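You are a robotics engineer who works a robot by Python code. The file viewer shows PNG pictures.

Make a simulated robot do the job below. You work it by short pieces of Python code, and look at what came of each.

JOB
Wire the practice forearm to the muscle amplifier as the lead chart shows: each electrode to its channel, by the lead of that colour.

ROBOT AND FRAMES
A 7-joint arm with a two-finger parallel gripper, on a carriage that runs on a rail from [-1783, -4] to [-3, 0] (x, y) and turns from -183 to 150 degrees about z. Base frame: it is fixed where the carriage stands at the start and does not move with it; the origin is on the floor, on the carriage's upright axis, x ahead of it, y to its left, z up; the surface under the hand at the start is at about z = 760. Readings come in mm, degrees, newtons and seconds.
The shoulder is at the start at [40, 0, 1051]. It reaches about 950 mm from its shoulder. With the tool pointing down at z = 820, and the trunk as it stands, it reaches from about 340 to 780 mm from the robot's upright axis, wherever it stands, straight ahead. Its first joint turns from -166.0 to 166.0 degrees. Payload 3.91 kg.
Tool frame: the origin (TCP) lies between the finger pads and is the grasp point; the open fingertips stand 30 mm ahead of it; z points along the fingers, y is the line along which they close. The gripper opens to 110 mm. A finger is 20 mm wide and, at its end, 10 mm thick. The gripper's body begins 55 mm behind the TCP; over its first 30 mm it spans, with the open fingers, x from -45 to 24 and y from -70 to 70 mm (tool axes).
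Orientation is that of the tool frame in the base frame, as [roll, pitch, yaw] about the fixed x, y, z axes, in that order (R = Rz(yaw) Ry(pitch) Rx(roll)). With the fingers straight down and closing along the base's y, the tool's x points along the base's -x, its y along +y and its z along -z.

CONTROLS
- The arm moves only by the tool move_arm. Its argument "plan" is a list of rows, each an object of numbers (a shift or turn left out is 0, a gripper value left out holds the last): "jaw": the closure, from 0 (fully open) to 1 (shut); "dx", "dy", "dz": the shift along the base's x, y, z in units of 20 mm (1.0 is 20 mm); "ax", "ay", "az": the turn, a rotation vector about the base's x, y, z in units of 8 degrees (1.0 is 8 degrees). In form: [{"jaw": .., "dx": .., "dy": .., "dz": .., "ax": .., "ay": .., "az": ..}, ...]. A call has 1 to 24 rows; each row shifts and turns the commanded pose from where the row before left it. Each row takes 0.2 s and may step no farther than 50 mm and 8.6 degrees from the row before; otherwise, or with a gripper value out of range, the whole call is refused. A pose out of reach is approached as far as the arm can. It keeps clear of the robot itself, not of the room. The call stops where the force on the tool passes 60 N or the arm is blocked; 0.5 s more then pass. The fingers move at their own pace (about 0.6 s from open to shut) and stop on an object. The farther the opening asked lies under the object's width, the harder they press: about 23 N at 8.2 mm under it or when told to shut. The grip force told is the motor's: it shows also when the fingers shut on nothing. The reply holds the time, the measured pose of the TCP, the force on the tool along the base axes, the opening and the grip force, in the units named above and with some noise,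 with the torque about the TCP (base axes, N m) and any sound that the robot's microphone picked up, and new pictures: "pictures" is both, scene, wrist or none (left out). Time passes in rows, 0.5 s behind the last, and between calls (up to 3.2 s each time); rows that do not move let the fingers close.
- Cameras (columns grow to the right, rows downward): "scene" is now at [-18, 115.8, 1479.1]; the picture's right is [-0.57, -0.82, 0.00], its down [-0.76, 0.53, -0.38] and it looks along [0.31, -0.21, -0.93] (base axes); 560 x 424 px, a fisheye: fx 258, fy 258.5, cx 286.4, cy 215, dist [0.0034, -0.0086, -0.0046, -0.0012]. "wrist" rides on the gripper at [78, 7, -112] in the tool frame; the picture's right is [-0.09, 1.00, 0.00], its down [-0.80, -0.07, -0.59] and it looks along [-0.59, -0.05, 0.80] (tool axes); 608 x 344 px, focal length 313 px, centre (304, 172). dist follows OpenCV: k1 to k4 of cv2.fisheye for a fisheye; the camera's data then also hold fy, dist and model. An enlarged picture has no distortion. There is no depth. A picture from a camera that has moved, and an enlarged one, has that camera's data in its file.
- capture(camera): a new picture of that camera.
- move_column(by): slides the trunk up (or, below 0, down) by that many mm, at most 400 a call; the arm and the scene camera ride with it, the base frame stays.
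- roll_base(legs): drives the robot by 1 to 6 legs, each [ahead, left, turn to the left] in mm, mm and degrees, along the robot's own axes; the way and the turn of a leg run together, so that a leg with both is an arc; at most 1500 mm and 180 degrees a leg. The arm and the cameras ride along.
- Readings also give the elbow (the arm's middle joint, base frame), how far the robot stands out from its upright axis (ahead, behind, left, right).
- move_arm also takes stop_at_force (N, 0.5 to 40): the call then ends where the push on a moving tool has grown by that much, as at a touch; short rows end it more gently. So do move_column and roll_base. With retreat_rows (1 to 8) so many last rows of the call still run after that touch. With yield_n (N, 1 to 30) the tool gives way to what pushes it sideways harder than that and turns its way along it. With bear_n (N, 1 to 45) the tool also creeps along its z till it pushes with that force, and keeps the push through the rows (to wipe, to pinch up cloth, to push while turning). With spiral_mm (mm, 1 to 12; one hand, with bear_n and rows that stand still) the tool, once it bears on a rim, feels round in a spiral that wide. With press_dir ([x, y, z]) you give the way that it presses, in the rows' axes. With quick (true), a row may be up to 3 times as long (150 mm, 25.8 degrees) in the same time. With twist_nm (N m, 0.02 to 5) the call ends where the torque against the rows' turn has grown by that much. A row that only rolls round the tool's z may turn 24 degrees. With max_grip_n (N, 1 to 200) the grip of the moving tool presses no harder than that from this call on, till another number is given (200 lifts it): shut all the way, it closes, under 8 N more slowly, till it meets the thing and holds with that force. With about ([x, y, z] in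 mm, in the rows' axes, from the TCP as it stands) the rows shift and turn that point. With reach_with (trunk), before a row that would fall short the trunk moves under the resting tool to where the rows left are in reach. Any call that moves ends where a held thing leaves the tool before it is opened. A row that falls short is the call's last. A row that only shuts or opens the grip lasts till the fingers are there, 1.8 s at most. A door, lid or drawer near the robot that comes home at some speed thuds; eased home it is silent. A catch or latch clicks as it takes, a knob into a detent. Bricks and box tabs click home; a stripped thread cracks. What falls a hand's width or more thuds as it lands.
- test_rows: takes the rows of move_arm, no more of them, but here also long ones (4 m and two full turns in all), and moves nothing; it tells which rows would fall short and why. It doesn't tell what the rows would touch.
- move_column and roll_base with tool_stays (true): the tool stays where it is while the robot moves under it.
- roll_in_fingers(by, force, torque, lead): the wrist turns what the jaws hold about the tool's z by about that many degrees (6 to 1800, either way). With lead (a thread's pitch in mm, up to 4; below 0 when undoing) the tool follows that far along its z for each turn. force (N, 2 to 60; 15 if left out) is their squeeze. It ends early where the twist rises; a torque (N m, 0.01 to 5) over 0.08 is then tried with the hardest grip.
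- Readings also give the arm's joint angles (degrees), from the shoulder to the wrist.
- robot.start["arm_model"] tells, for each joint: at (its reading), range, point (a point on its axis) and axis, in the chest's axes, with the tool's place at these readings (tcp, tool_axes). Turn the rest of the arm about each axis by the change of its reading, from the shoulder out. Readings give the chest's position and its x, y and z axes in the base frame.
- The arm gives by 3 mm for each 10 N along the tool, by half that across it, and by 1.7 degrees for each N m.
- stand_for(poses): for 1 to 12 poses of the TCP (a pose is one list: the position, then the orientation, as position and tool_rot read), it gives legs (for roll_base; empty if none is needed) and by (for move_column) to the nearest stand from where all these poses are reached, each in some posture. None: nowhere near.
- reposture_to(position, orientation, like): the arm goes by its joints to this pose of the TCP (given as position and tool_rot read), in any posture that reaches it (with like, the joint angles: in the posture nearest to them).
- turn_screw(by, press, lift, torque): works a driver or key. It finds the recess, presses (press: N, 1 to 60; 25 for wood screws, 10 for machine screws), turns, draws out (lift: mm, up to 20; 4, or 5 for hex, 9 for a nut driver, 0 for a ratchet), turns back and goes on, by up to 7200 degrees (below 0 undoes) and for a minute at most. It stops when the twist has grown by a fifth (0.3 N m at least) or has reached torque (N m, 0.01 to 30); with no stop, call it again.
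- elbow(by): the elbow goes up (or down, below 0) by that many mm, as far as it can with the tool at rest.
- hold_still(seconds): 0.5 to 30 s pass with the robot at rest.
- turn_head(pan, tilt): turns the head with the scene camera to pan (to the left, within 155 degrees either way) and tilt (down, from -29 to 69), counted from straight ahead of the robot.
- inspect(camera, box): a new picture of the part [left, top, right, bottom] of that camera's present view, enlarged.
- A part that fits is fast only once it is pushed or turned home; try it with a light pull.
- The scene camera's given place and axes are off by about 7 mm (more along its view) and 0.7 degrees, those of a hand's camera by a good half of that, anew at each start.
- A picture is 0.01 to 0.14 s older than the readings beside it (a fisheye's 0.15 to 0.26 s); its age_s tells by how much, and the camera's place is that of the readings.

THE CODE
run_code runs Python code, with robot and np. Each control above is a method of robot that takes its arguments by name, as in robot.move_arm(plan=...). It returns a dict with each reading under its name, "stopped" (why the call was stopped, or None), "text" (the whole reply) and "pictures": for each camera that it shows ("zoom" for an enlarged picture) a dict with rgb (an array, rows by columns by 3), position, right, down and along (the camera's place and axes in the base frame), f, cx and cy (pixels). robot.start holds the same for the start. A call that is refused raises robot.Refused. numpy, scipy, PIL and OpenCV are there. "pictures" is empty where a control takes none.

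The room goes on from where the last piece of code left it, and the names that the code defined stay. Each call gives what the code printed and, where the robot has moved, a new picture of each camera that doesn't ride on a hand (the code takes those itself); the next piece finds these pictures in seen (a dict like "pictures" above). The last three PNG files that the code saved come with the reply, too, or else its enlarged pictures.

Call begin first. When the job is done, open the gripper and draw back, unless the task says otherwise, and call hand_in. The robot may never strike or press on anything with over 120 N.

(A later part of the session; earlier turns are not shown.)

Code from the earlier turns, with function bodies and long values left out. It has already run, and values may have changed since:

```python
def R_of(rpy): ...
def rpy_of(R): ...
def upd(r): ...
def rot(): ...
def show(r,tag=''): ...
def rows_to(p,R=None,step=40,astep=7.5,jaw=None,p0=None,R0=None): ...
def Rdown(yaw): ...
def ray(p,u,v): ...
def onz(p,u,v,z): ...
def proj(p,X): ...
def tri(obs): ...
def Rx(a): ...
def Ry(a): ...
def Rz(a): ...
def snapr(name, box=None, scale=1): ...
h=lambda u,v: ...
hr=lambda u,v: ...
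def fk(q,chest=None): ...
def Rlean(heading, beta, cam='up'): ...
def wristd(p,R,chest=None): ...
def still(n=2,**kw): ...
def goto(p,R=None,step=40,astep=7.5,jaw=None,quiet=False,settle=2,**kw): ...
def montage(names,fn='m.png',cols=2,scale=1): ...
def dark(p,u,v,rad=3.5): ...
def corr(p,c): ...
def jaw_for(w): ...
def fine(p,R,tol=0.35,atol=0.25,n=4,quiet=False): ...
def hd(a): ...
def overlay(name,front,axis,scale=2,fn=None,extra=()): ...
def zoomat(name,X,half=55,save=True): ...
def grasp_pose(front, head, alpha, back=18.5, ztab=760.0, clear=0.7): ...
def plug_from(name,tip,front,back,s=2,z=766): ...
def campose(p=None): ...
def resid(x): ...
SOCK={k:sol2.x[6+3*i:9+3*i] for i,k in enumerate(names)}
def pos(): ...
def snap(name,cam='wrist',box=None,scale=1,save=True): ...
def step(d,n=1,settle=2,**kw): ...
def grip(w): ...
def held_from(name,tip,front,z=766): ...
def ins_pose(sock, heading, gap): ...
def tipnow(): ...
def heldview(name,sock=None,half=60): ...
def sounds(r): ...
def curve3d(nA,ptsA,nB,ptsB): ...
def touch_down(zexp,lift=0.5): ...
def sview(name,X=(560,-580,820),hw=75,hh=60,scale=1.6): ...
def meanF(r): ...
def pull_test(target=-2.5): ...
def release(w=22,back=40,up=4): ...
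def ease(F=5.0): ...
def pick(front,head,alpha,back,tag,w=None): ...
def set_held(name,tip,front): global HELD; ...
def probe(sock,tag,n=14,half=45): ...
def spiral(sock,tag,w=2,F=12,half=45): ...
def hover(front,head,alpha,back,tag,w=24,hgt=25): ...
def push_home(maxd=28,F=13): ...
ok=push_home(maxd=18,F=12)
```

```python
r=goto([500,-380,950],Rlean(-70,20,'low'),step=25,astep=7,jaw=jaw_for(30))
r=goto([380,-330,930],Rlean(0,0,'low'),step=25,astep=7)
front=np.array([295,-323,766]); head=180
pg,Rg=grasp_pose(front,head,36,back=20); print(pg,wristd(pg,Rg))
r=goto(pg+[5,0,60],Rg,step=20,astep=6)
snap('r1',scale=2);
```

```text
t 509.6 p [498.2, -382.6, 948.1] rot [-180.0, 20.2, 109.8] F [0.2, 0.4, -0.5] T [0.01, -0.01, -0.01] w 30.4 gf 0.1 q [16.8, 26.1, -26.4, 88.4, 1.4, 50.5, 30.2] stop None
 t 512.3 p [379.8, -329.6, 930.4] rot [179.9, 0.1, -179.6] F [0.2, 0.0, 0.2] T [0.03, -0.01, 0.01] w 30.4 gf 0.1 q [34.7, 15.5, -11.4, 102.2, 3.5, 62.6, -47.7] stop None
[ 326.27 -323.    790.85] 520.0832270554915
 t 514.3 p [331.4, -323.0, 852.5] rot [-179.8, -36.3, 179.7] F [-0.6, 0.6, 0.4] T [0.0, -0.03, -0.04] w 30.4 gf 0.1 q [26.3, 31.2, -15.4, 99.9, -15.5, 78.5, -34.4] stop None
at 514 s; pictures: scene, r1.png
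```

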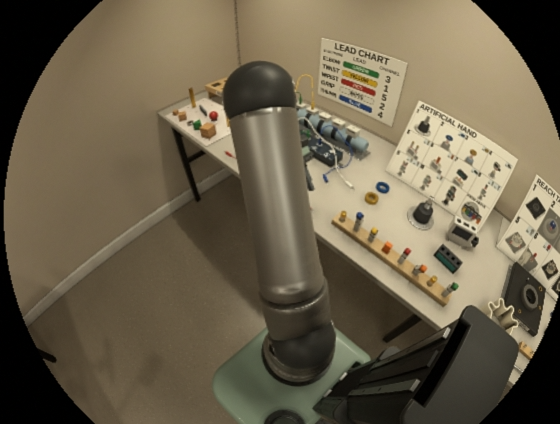

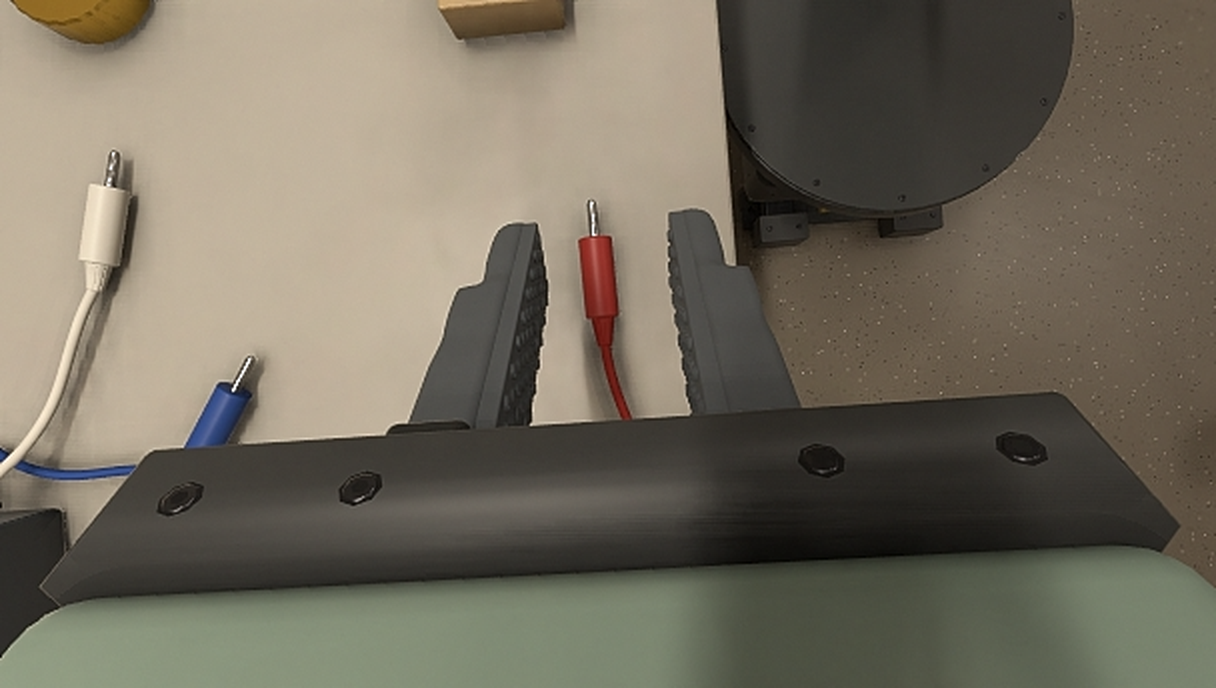

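```python
front,head=plug_from('r1',(592,200),(595,239),(602,316))
hover(front,head,36,19.5,'r2')
```

```text
front [ 299.5  -327.99  766.  ] head -179.2 pin 13.8 body 27.3
grasp [ 330.27 -327.57  790.85] wrist 525.0258649971752
 t 515.6 p [330.1, -326.9, 814.7] rot [179.7, -35.9, -179.0] F [-0.9, 1.3, 0.0] T [0.0, -0.02, 0.0] w 24.4 gf 0.1 q [27.2, 34.5, -15.0, 101.1, -15.4, 73.5, -34.5] stop None
at 516 s; pictures: scene, r2.png
```

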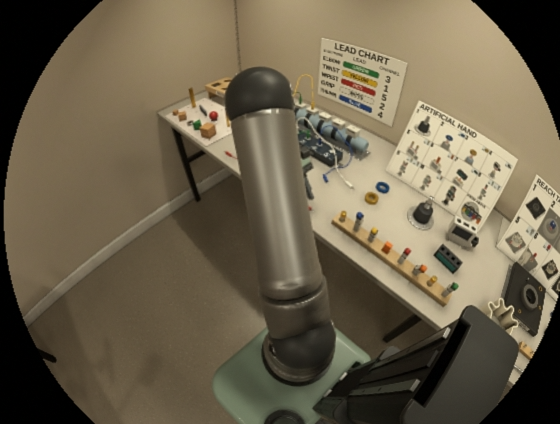

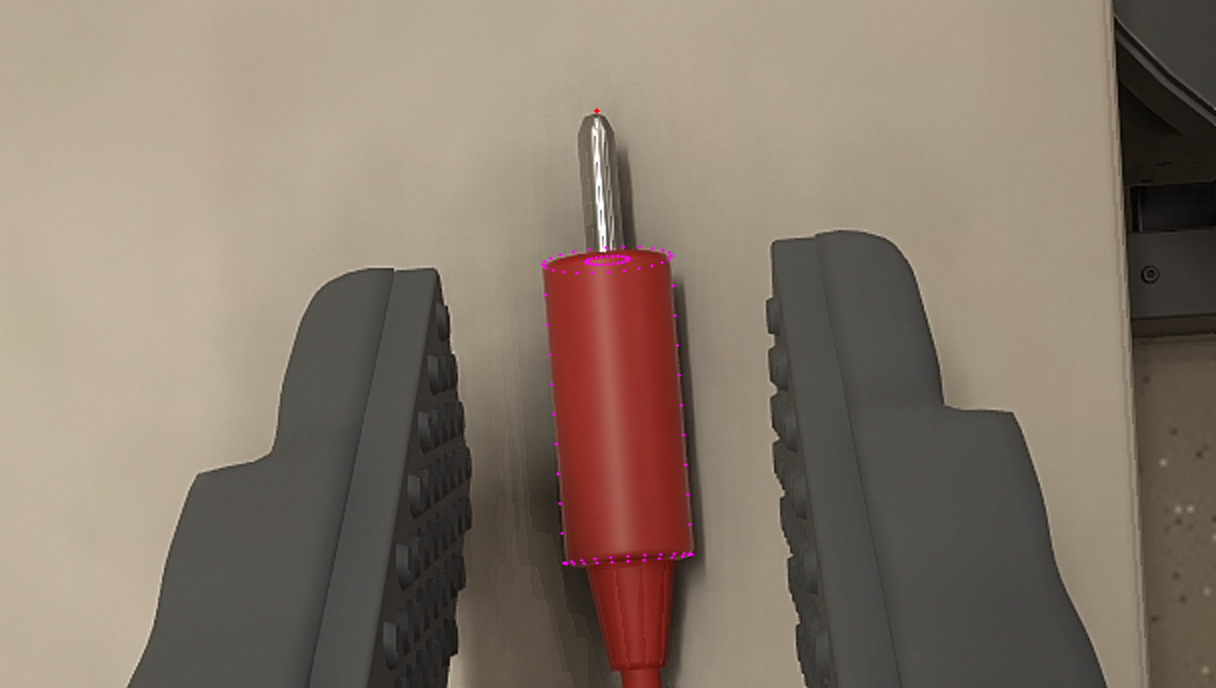

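```python
front,head=plug_from('r2',(596,114),(607,261),(629,560))
pick(front,head,36,19.5,'r3')
```

```text
front [ 299.56 -328.01  766.  ] head -179.0 pin 13.8 body 28.1
touch at 0.1 from expected; F [0.5, 1.2, 0.3] True
grip t 520.7 p [331.5, -328.3, 790.9] rot [-179.8, -36.3, -179.3] F [0.0, -0.8, 0.9] T [0.0, 0.01, -0.03] w 10.9 gf 23.4 q [27.1, 37.0, -14.9, 101.4, -15.4, 70.9, -33.3] stop None
 t 522.0 p [330.9, -328.7, 810.8] rot [-179.8, -36.3, -179.3] F [0.3, 0.8, 0.1] T [0.0, 0.02, 0.01] w 10.9 gf 23.1 q [27.0, 35.1, -15.1, 100.9, -15.7, 73.2, -34.1] stop None
at 522 s; pictures: scene, m.png
```

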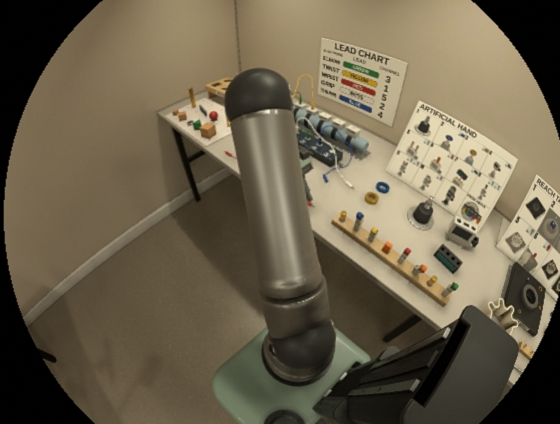

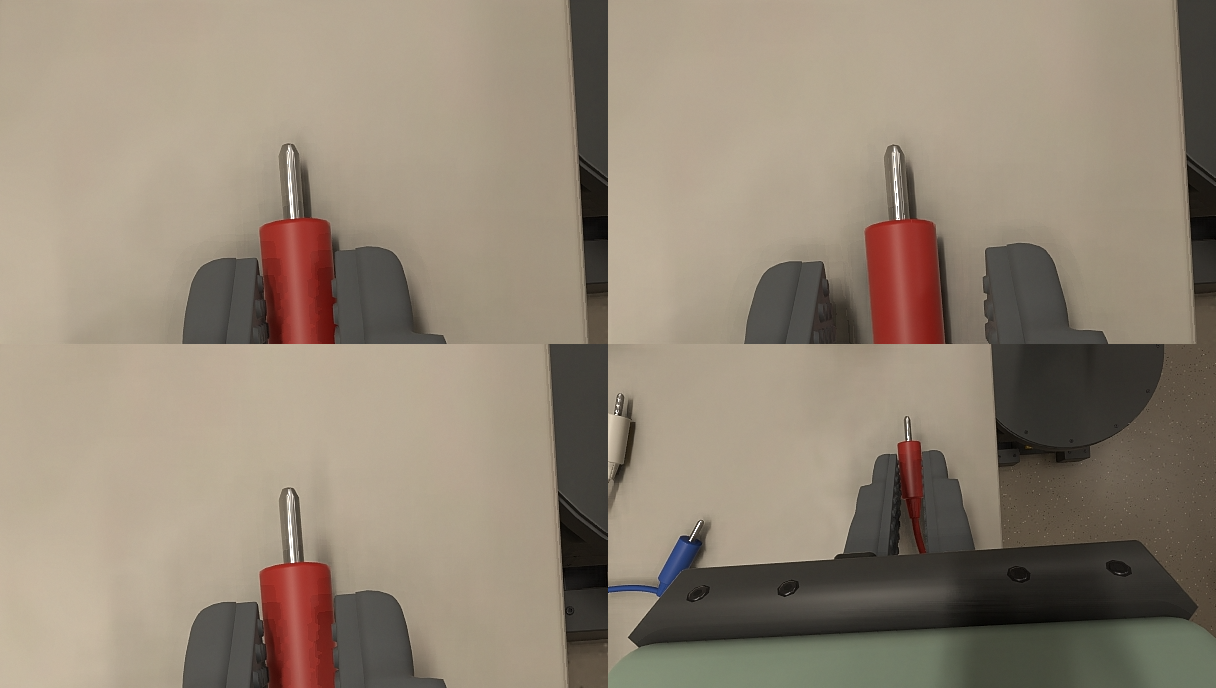

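```python
set_held('r3b',(288,144),(295,224))
pi_,Ri=ins_pose('WRIST',-70,4); print(pi_,wristd(pi_,Ri))
r=goto([375,-365,890],Rlean(180,20,'up'),step=12,astep=4)
r=goto([430,-440,950],Rlean(-15,10,'low'),step=12,astep=4)
snap('r4',save=False)
r=goto([520,-530,975],Rlean(-45,35,'low'),step=12,astep=4)
snap('r5',save=False); sview('s1',X=(600,-480,820))
r=goto([545,-610,965],Rlean(-62,50,'low'),step=10,astep=4)
snap('r6',save=False); sview('s2',X=(600,-500,820))
montage(['r4','r5','r6'])
```

```text
tip in tool [21.89  0.14 47.09] front [11.02  0.37 39.14] axis [0.81 0.   0.59] seen axis [ 0.81 -0.02  0.59]
[ 540.63 -673.06  908.67] 690.8064530172378
 t 524.4 p [374.8, -363.4, 890.7] rot [-180.0, -19.8, -179.6] F [0.6, -1.0, 0.5] T [0.03, -0.01, -0.03] w 10.9 gf 22.8 q [32.5, 28.7, -13.0, 91.7, -8.1, 74.5, -42.0] stop None
 t 527.0 p [430.1, -439.6, 949.2] rot [180.0, 9.8, 164.9] F [-0.4, 0.8, 0.2] T [0.04, 0.02, -0.01] w 10.9 gf 22.9 q [43.0, 27.6, -10.7, 81.7, 12.1, 63.8, -41.7] stop None
 t 529.9 p [520.1, -529.8, 974.3] rot [179.7, 35.2, 135.0] F [-0.2, 0.2, -0.2] T [-0.01, 0.02, 0.0] w 10.9 gf 23.1 q [38.1, 34.3, -16.7, 73.0, 18.8, 39.6, -15.0] stop None
 t 533.0 p [544.0, -611.7, 965.3] rot [-179.6, 50.1, 118.0] F [-0.5, 0.5, -0.4] T [0.02, 0.04, 0.01] w 10.9 gf 23.5 q [31.8, 45.4, -30.0, 64.9, 16.9, 24.8, 5.7] stop None
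at 533 s; pictures: scene, s1.png, s2.png, m.png
```

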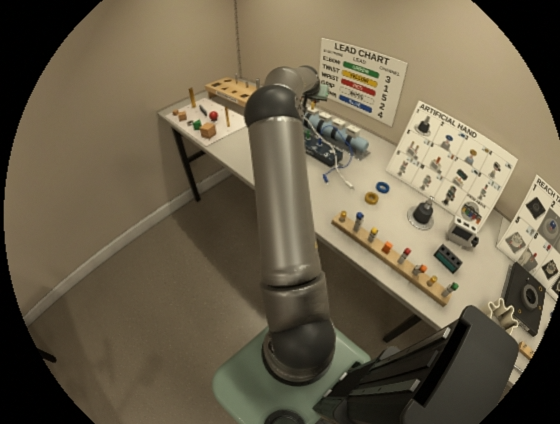

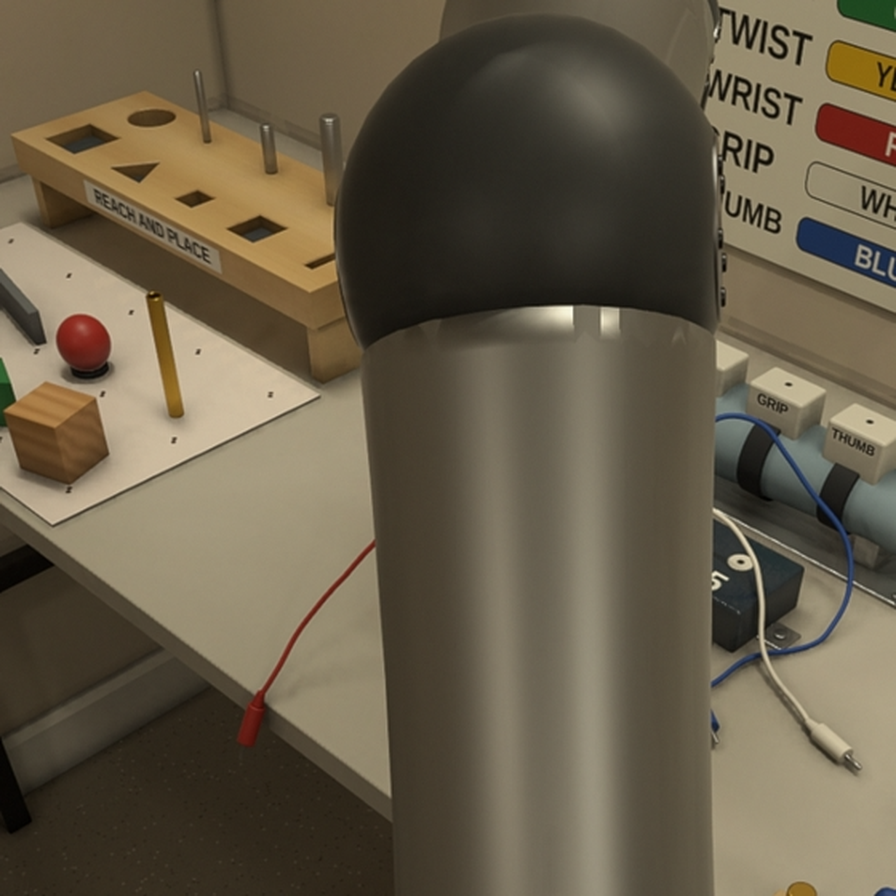

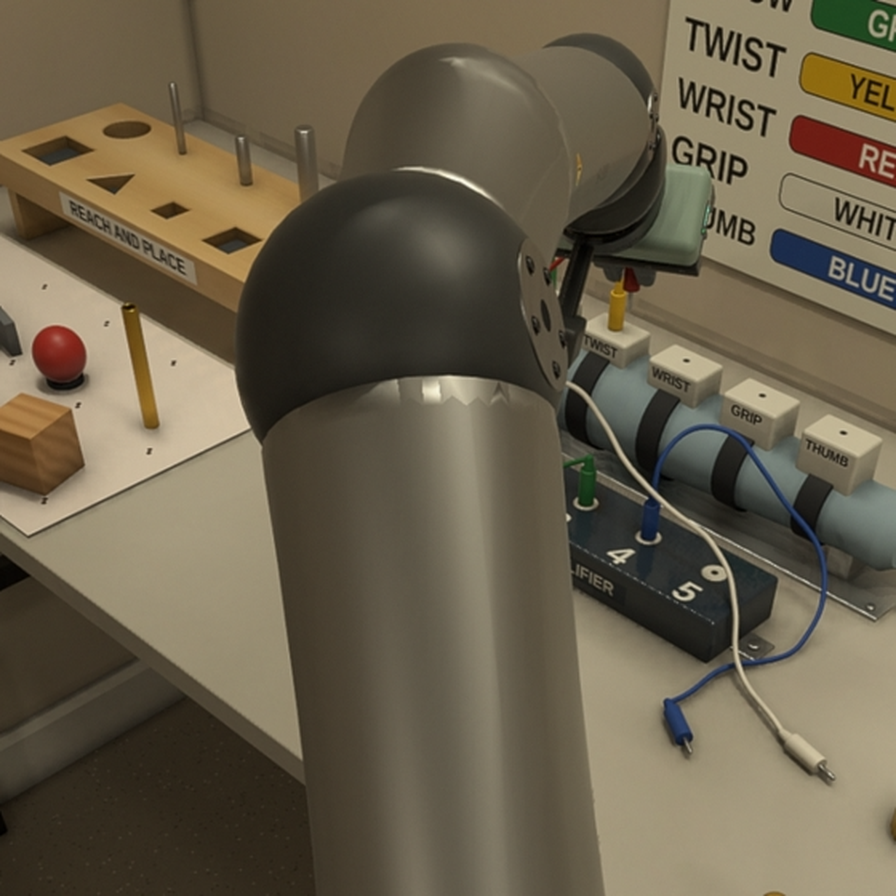

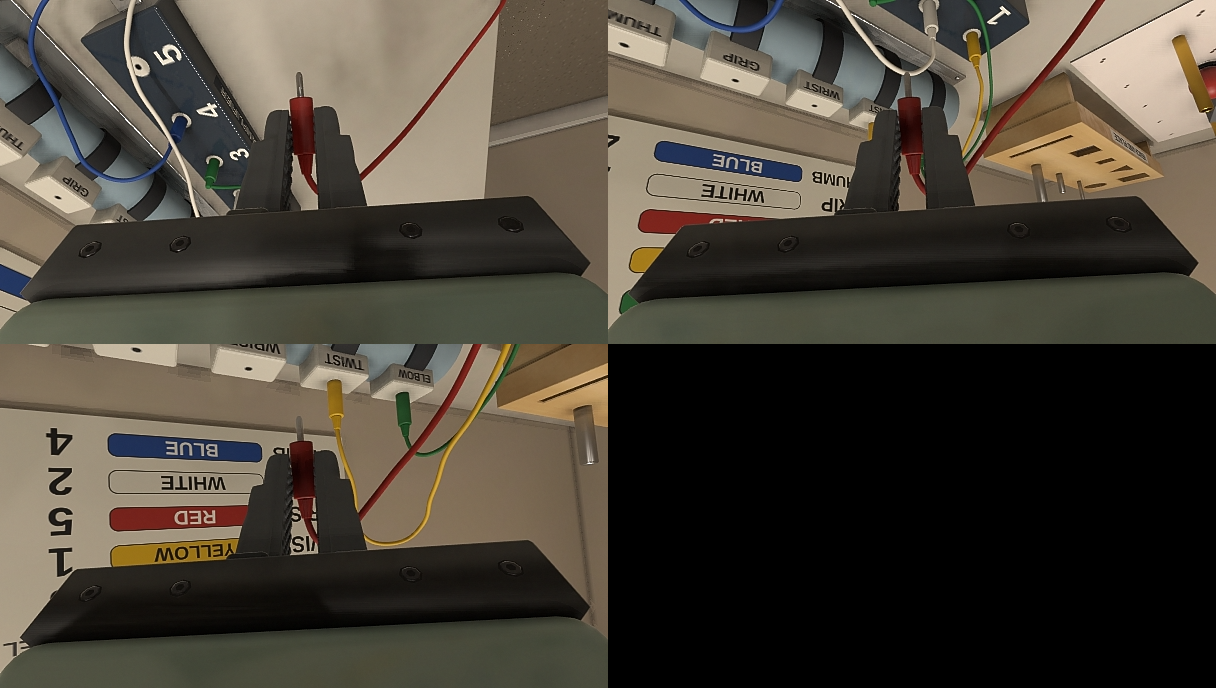

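```python
r=goto(pi_+[0,0,30],Ri,step=8,astep=4)
snap('r7',scale=1.6); sview('s1',X=(600,-500,820))
r=goto(pi_+[0,0,3]-0.9*Ri[:,1]+0.7*hd(-70),Ri,step=4); print(tipnow()-SOCK['WRIST'])
heldview('r8','WRIST',half=45);
```

```text
t 535.4 p [539.1, -672.3, 937.8] rot [179.5, 53.5, 109.7] F [-0.1, 0.2, 0.0] T [0.0, -0.01, 0.02] w 10.9 gf 23.0 q [34.4, 56.3, -36.2, 52.5, 17.6, 26.0, 15.7] stop None
 t 537.3 p [539.7, -674.9, 912.9] rot [180.0, 54.1, 109.9] F [0.5, -0.2, 0.3] T [0.01, 0.01, 0.02] w 10.9 gf 22.8 q [33.9, 57.9, -36.3, 54.3, 17.6, 22.5, 16.2] stop None
[ 0.09 -1.46  7.94]
at 537 s; pictures: scene, r7.png, s1.png, r8.png
```

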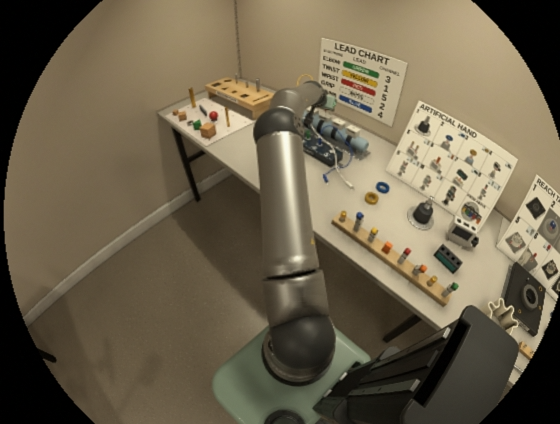

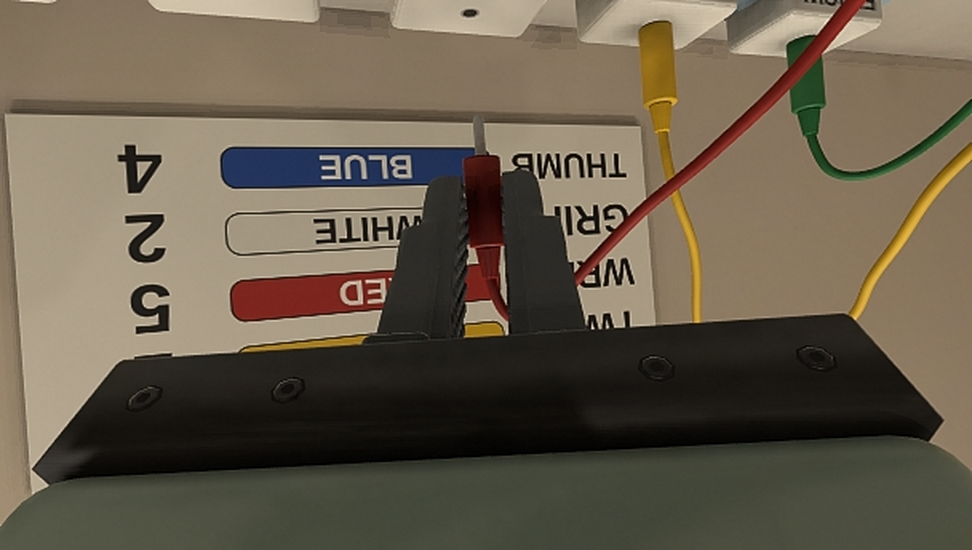

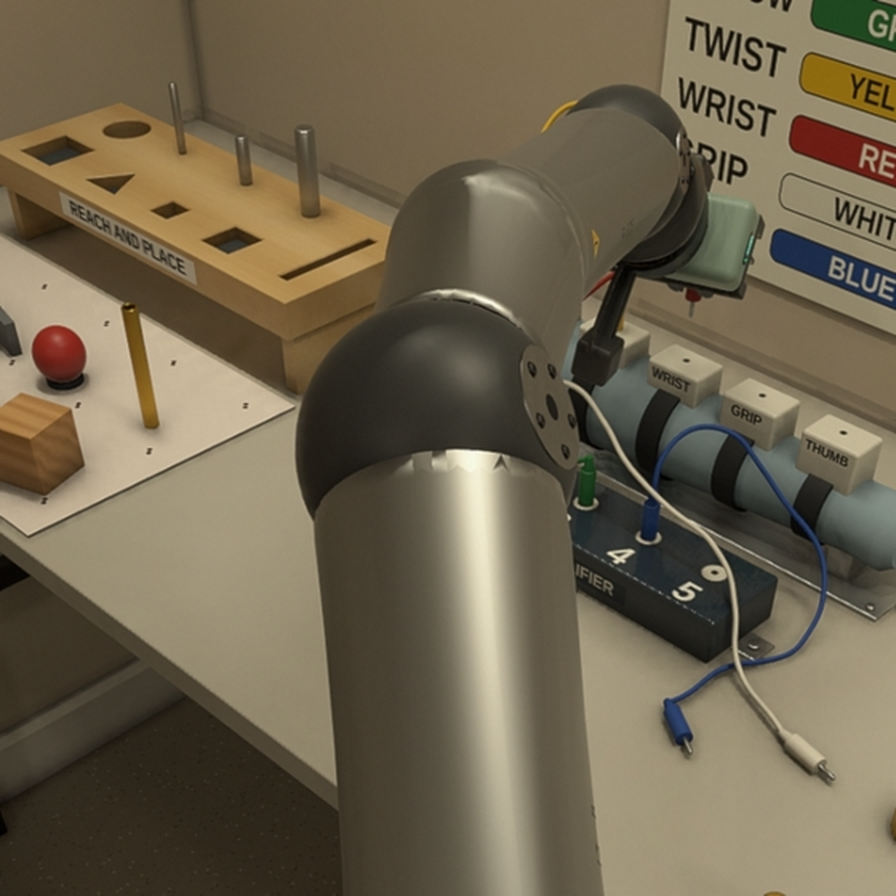

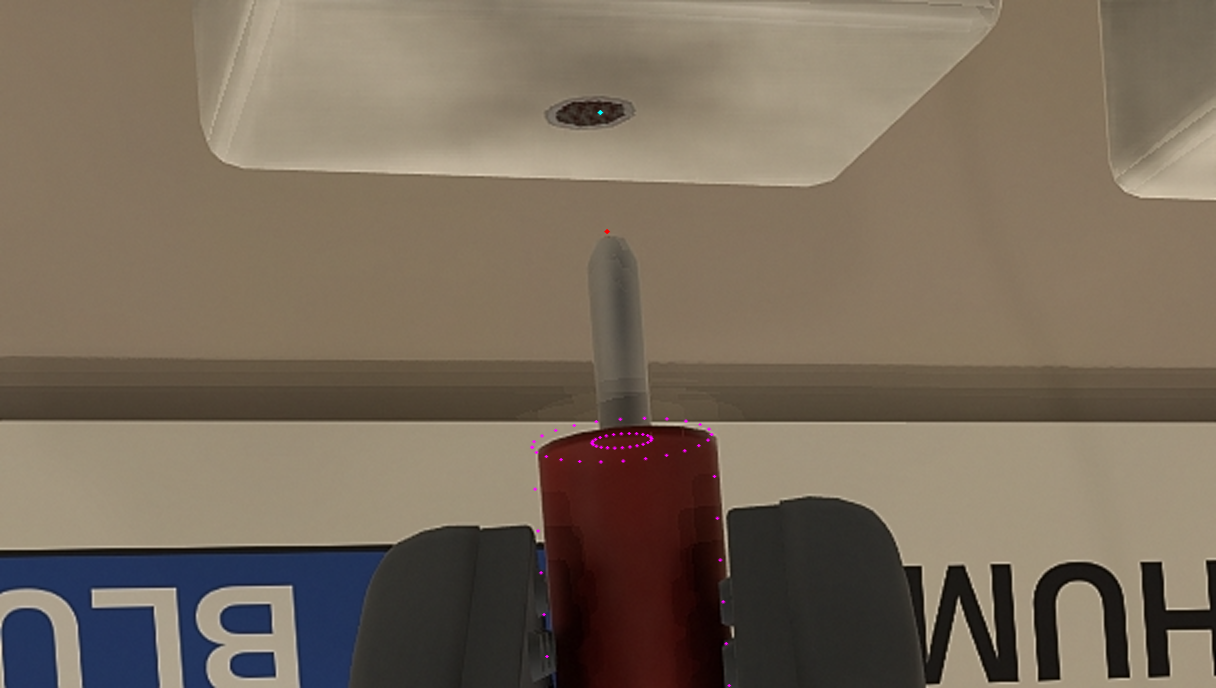

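```python
r=step(np.array([0,0,-4.5])-0.7*rot()[:,1]-0.4*hd(-70),3); print(tipnow()-SOCK['WRIST'])
probe('WRIST','r9')
```

```text
[-1.34 -2.62  2.81]
 t 542.0 p [539.7, -675.9, 898.2] rot [179.9, 54.1, 109.8] F [0.7, 0.2, 0.8] T [-0.03, -0.04, -0.01] w 10.9 gf 23.4 q [34.0, 58.5, -35.9, 55.3, 17.7, 20.9, 16.2] stop stopped in row 14: the force on the tool changed by as much as was asked; the commanded pose now lies on the row's line, as far along as the tool got
[-0.97 -2.54 -6.18]
at 542 s; pictures: scene, r9.png
```

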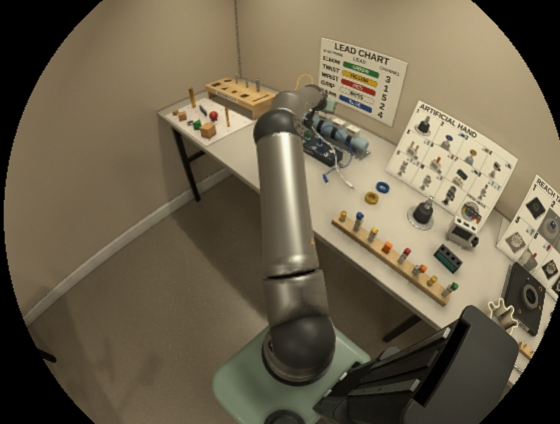

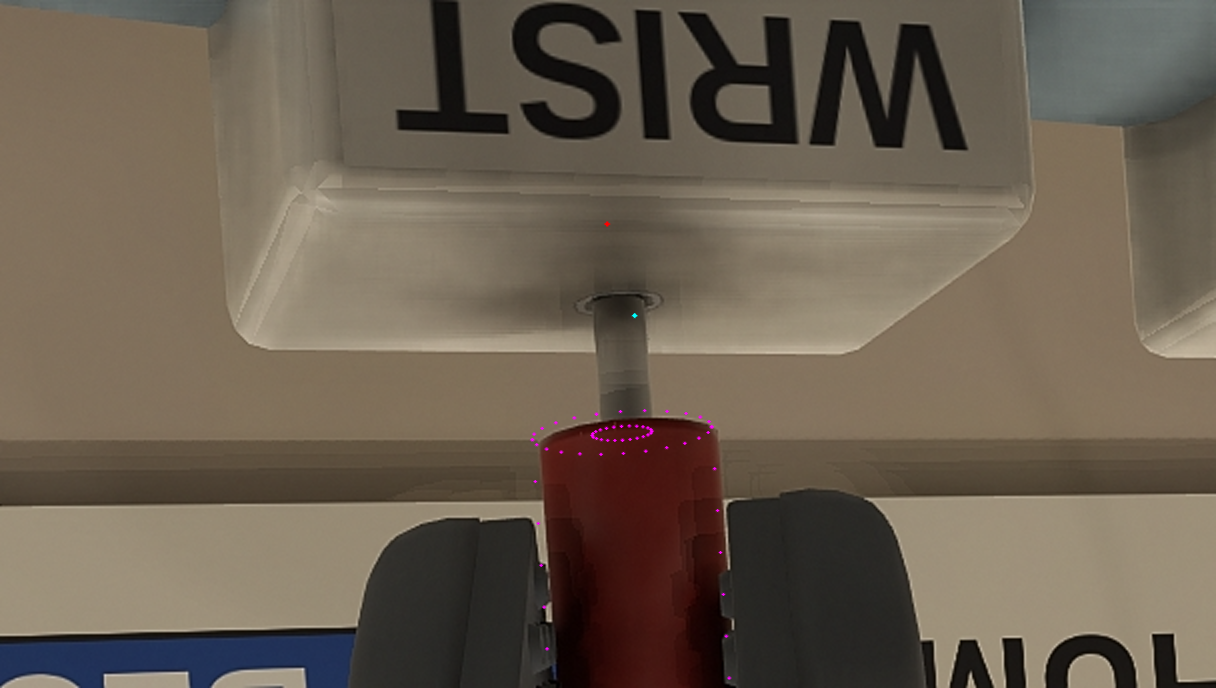

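```python
ok=push_home(maxd=24,F=13); print(ok)
heldview('r10','WRIST',half=45)
if ok:
    ease(); release(back=38,up=-4)
    zoomat('r11',SOCK['WRIST']+[0,0,12],half=35)
    r=goto(pos()+[-25,30,35],rot(),step=10)
    r=goto([400,-570,1010],Rlean(-55,30,'low'),step=15,astep=5)
    sview('s1',X=(560,-520,830))
```

```text
push -1.7 [ 0.8  -0.24  2.22] [] False
  push -3.7 [-0.08 -0.46  4.82] [] False
  push -4.6 [-0.43  0.02  7.75] [] False
  push -8.9 [0.12 0.13 7.27] ['heard: snap'] False
  push -10.0 [ 1.45 -2.37 10.1 ] [] False
  push -10.2 [ 1.2  -2.44 14.18] [] False
True
eased to [-0.26 -0.58  9.95]
grip t 558.0 p [539.4, -674.6, 888.4] rot [-180.0, 54.8, 110.0] F [-0.4, -0.1, -0.1] T [0.03, -0.02, 0.03] w 21.7 gf 0.0 q [33.5, 58.9, -36.1, 56.7, 17.7, 18.6, 16.6] stop None
 t 559.4 p [530.3, -645.8, 901.9] rot [-179.9, 54.2, 110.1] F [-0.8, -0.4, -0.6] T [0.0, 0.02, -0.03] w 21.7 gf 0.1 q [29.8, 53.4, -36.7, 65.8, 16.9, 16.5, 16.0] stop None
['mean force: [-0.03, 0.01, -0.11]']
 t 561.1 p [504.5, -615.4, 936.3] rot [180.0, 54.2, 110.1] F [0.0, -0.5, -0.7] T [-0.02, -0.02, -0.01] w 21.7 gf 0.1 q [26.3, 45.4, -37.9, 75.6, 15.5, 14.6, 14.4] stop None
 t 563.6 p [400.0, -569.6, 1010.1] rot [-179.7, 30.0, 125.3] F [0.8, -0.5, -0.9] T [0.0, -0.04, 0.03] w 21.7 gf 0.0 q [45.0, 29.1, -20.3, 74.8, 16.3, 48.3, -13.1] stop None
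at 564 s; pictures: scene, r10.png, r11.png, s1.png
```

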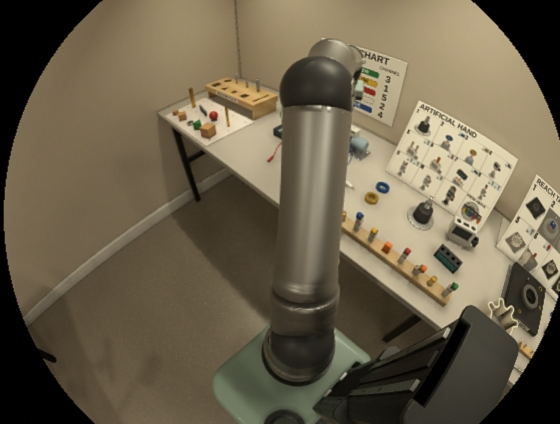

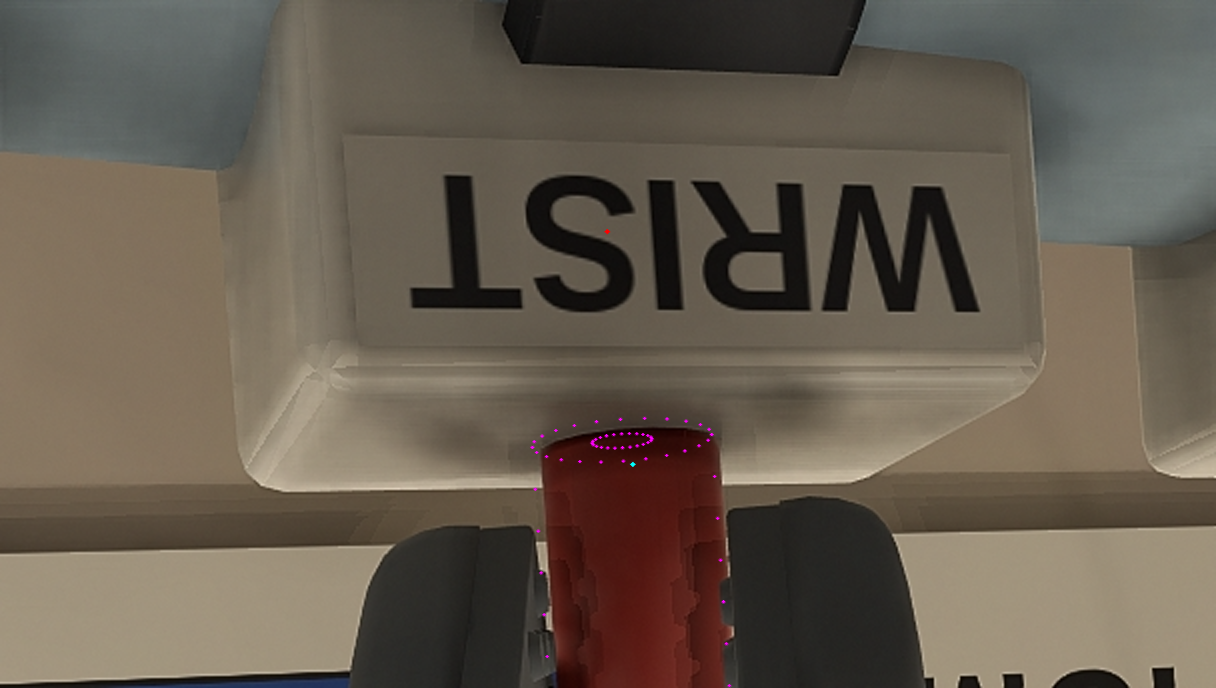

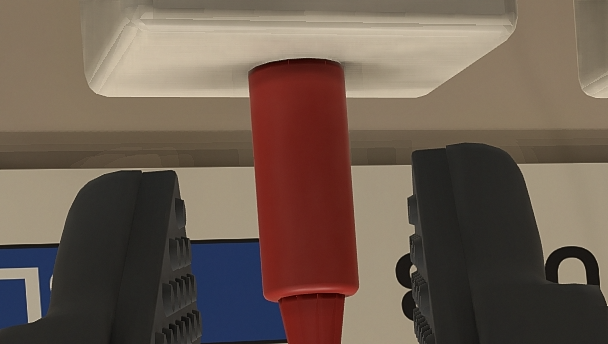

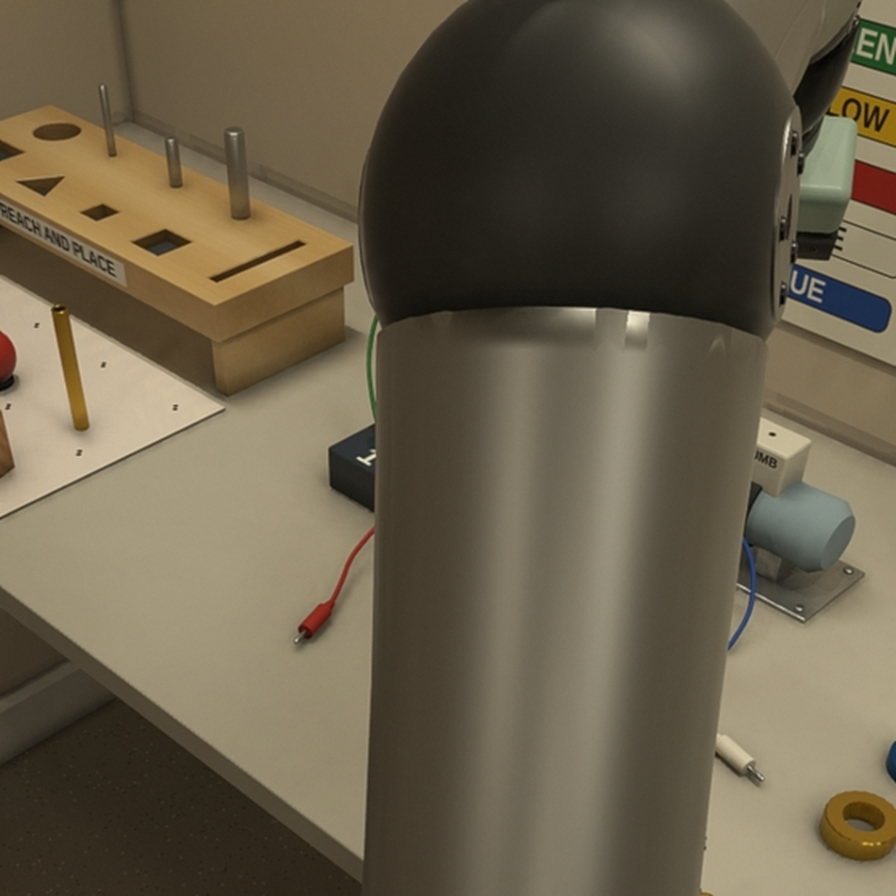

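```python
r=goto([440,-480,1000],Rlean(-45,18,'low'),step=15,astep=5,jaw=0)
snap('t1',scale=1.7)
r=goto([320,-470,960],Rlean(-10,0,'low'),step=20,astep=6,jaw=jaw_for(40))
r=goto([300,-470,880],Rlean(170,28,'up'),step=15,astep=6)
snap('t2',scale=2); sview('s1',X=(520,-540,830));
```

```text
t 565.5 p [438.5, -479.7, 1000.9] rot [179.8, 17.7, 134.7] F [0.2, -0.3, 0.5] T [0.01, -0.01, -0.01] w 110.1 gf 0.1 q [38.9, 27.0, -17.9, 76.5, 12.4, 60.5, -13.0] stop None
 t 567.4 p [323.1, -469.9, 958.6] rot [-179.8, 0.1, 170.2] F [0.6, -0.4, 0.7] T [-0.02, -0.04, 0.01] w 39.5 gf 0.0 q [49.6, 25.4, -13.4, 83.4, 6.1, 71.8, -53.6] stop None
 t 569.1 p [298.3, -470.6, 882.4] rot [-179.9, -28.2, 169.9] F [-0.5, -1.1, -0.5] T [0.01, 0.0, -0.01] w 39.5 gf 0.0 q [42.6, 39.1, -18.2, 78.5, -9.6, 83.0, -46.0] stop None
at 569 s; pictures: scene, t1.png, t2.png, s1.png
```

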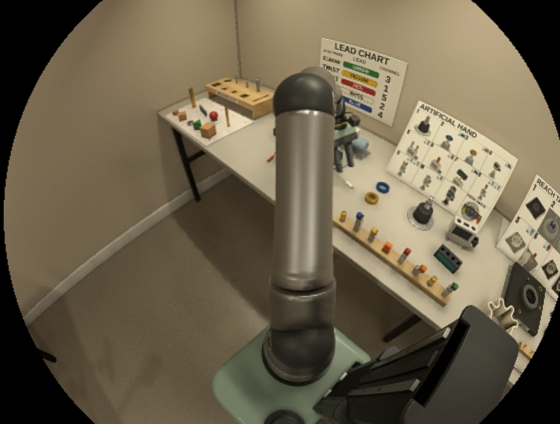

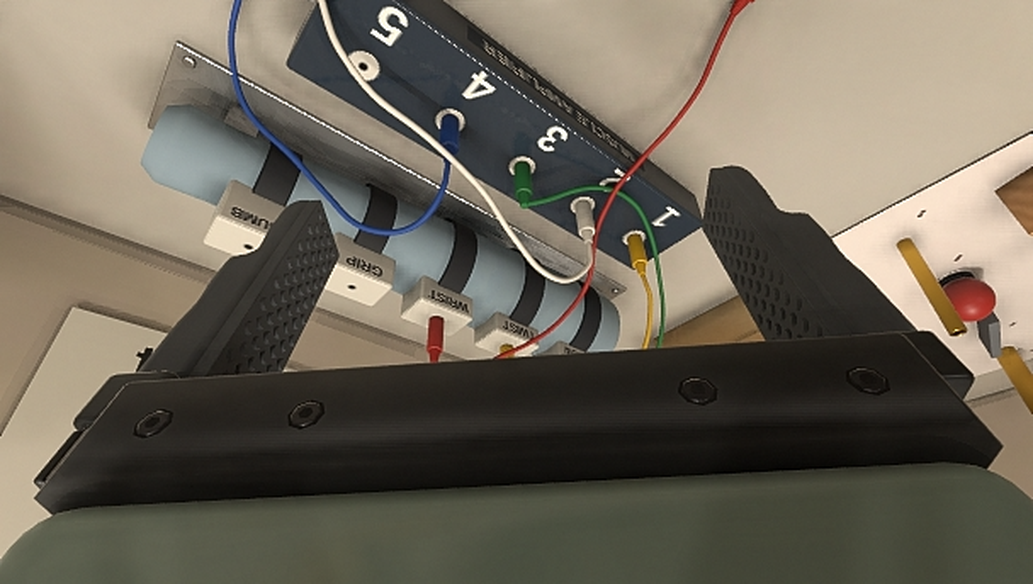

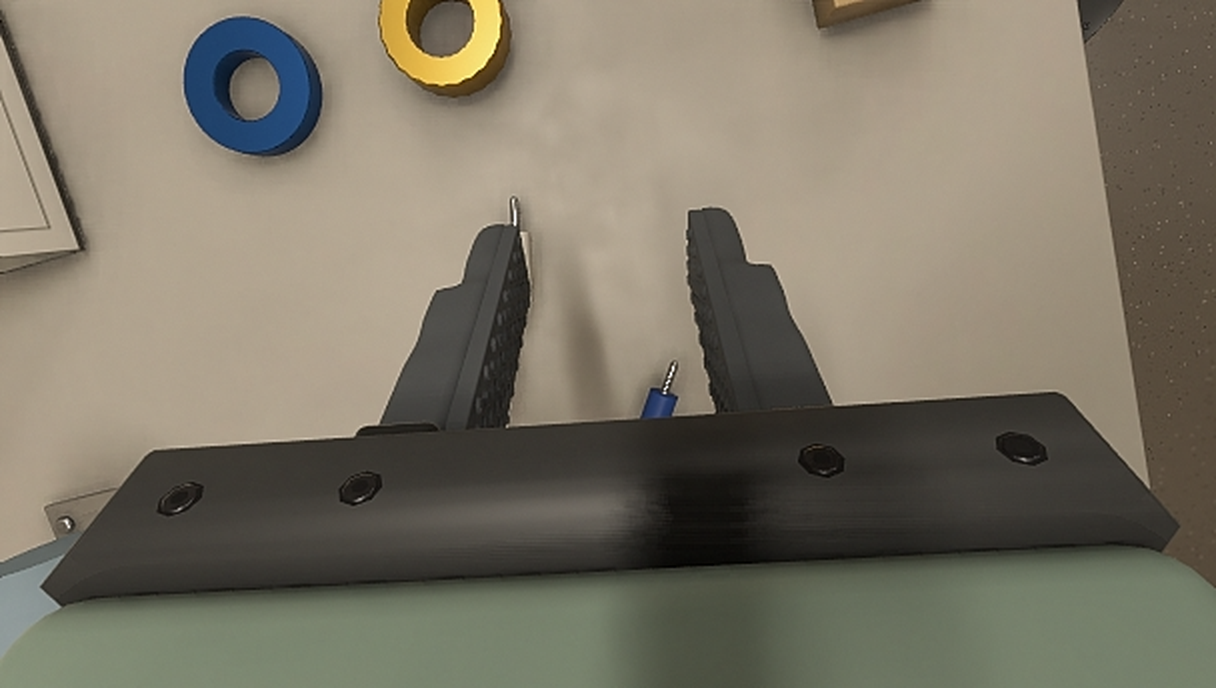

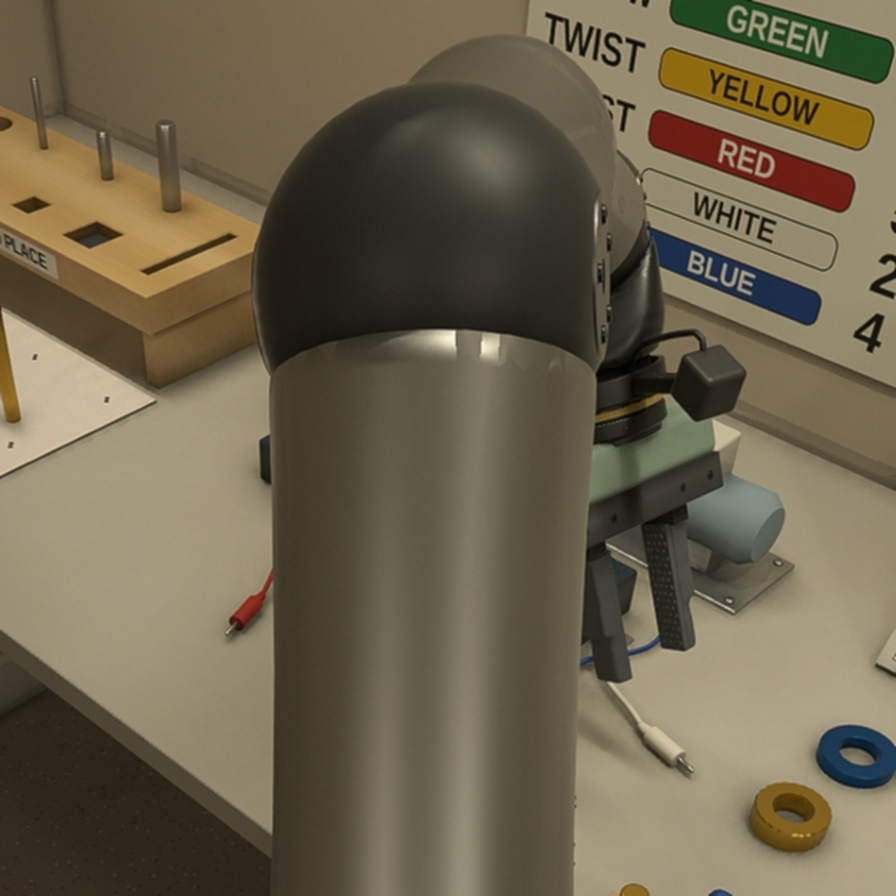

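```python
T=onz('t2',*h(514,197),766); print(T)
head=168; front=T-14*hd(head)
hover(front,head,36,19.5,'t3',w=30,hgt=40)
```

```text
[ 254.   -501.32  766.  ]
grasp [ 297.79 -510.63  790.85] wrist 654.7335817898011
 t 570.8 p [298.5, -510.2, 829.2] rot [179.9, -35.6, 167.8] F [-0.1, 0.2, 0.3] T [0.02, -0.03, 0.01] w 29.5 gf 0.1 q [44.9, 51.7, -19.1, 66.7, -10.7, 88.2, -45.4] stop None
at 571 s; pictures: scene, t3.png
```

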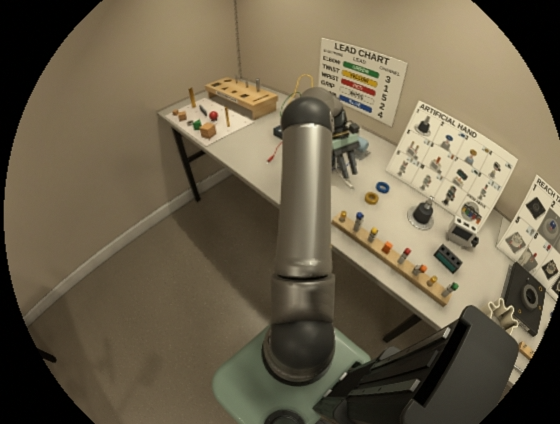

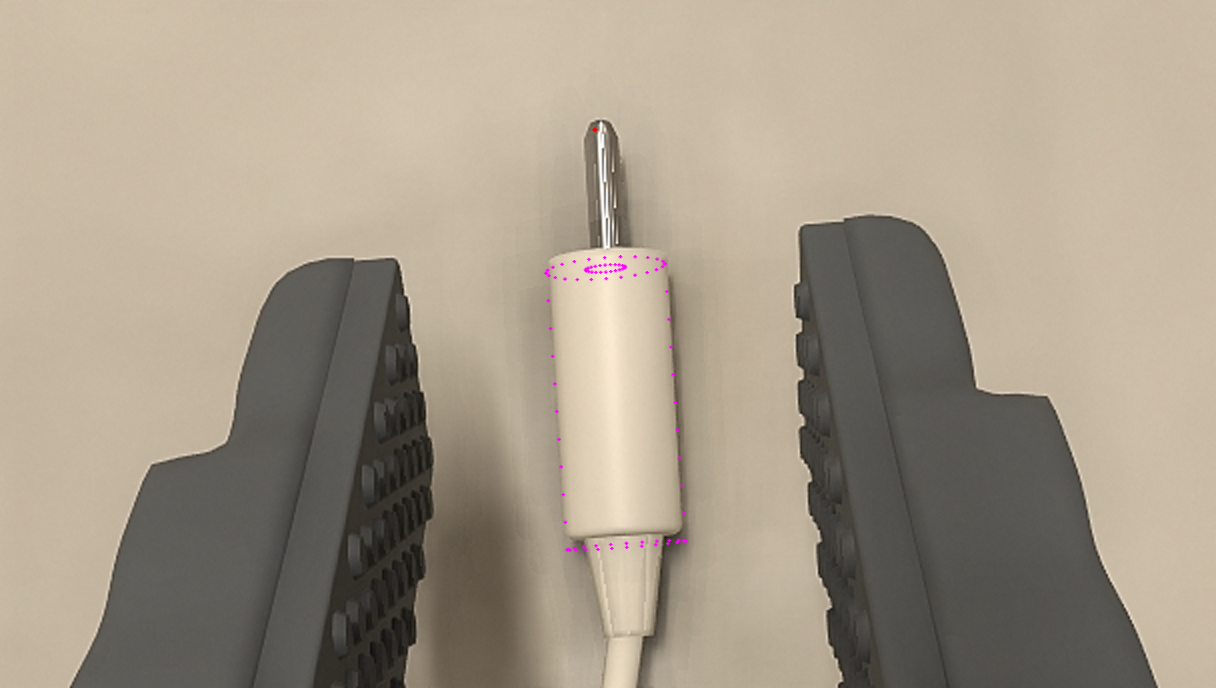

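```python
front,head=plug_from('t3',(600,120),(608,258),(624,532))
pick(front,head,36,19.5,'t4',w=24)
```

```text
front [ 266.75 -503.7   766.  ] head 167.0 pin 13.9 body 27.7
touch at 0.6 from expected; F [-0.7, 0.6, -0.2] True
grip t 576.7 p [296.9, -510.0, 791.0] rot [-179.8, -36.1, 167.3] F [0.6, 0.5, 0.2] T [0.01, 0.0, 0.0] w 10.6 gf 22.6 q [44.9, 54.7, -18.9, 67.7, -10.4, 85.1, -43.7] stop None
 t 578.0 p [297.3, -509.9, 810.2] rot [-179.8, -36.1, 167.3] F [0.2, 0.8, -1.1] T [0.0, 0.03, 0.01] w 10.6 gf 23.0 q [44.9, 53.2, -19.1, 67.2, -10.6, 86.9, -44.3] stop None
at 578 s; pictures: scene, m.png
```

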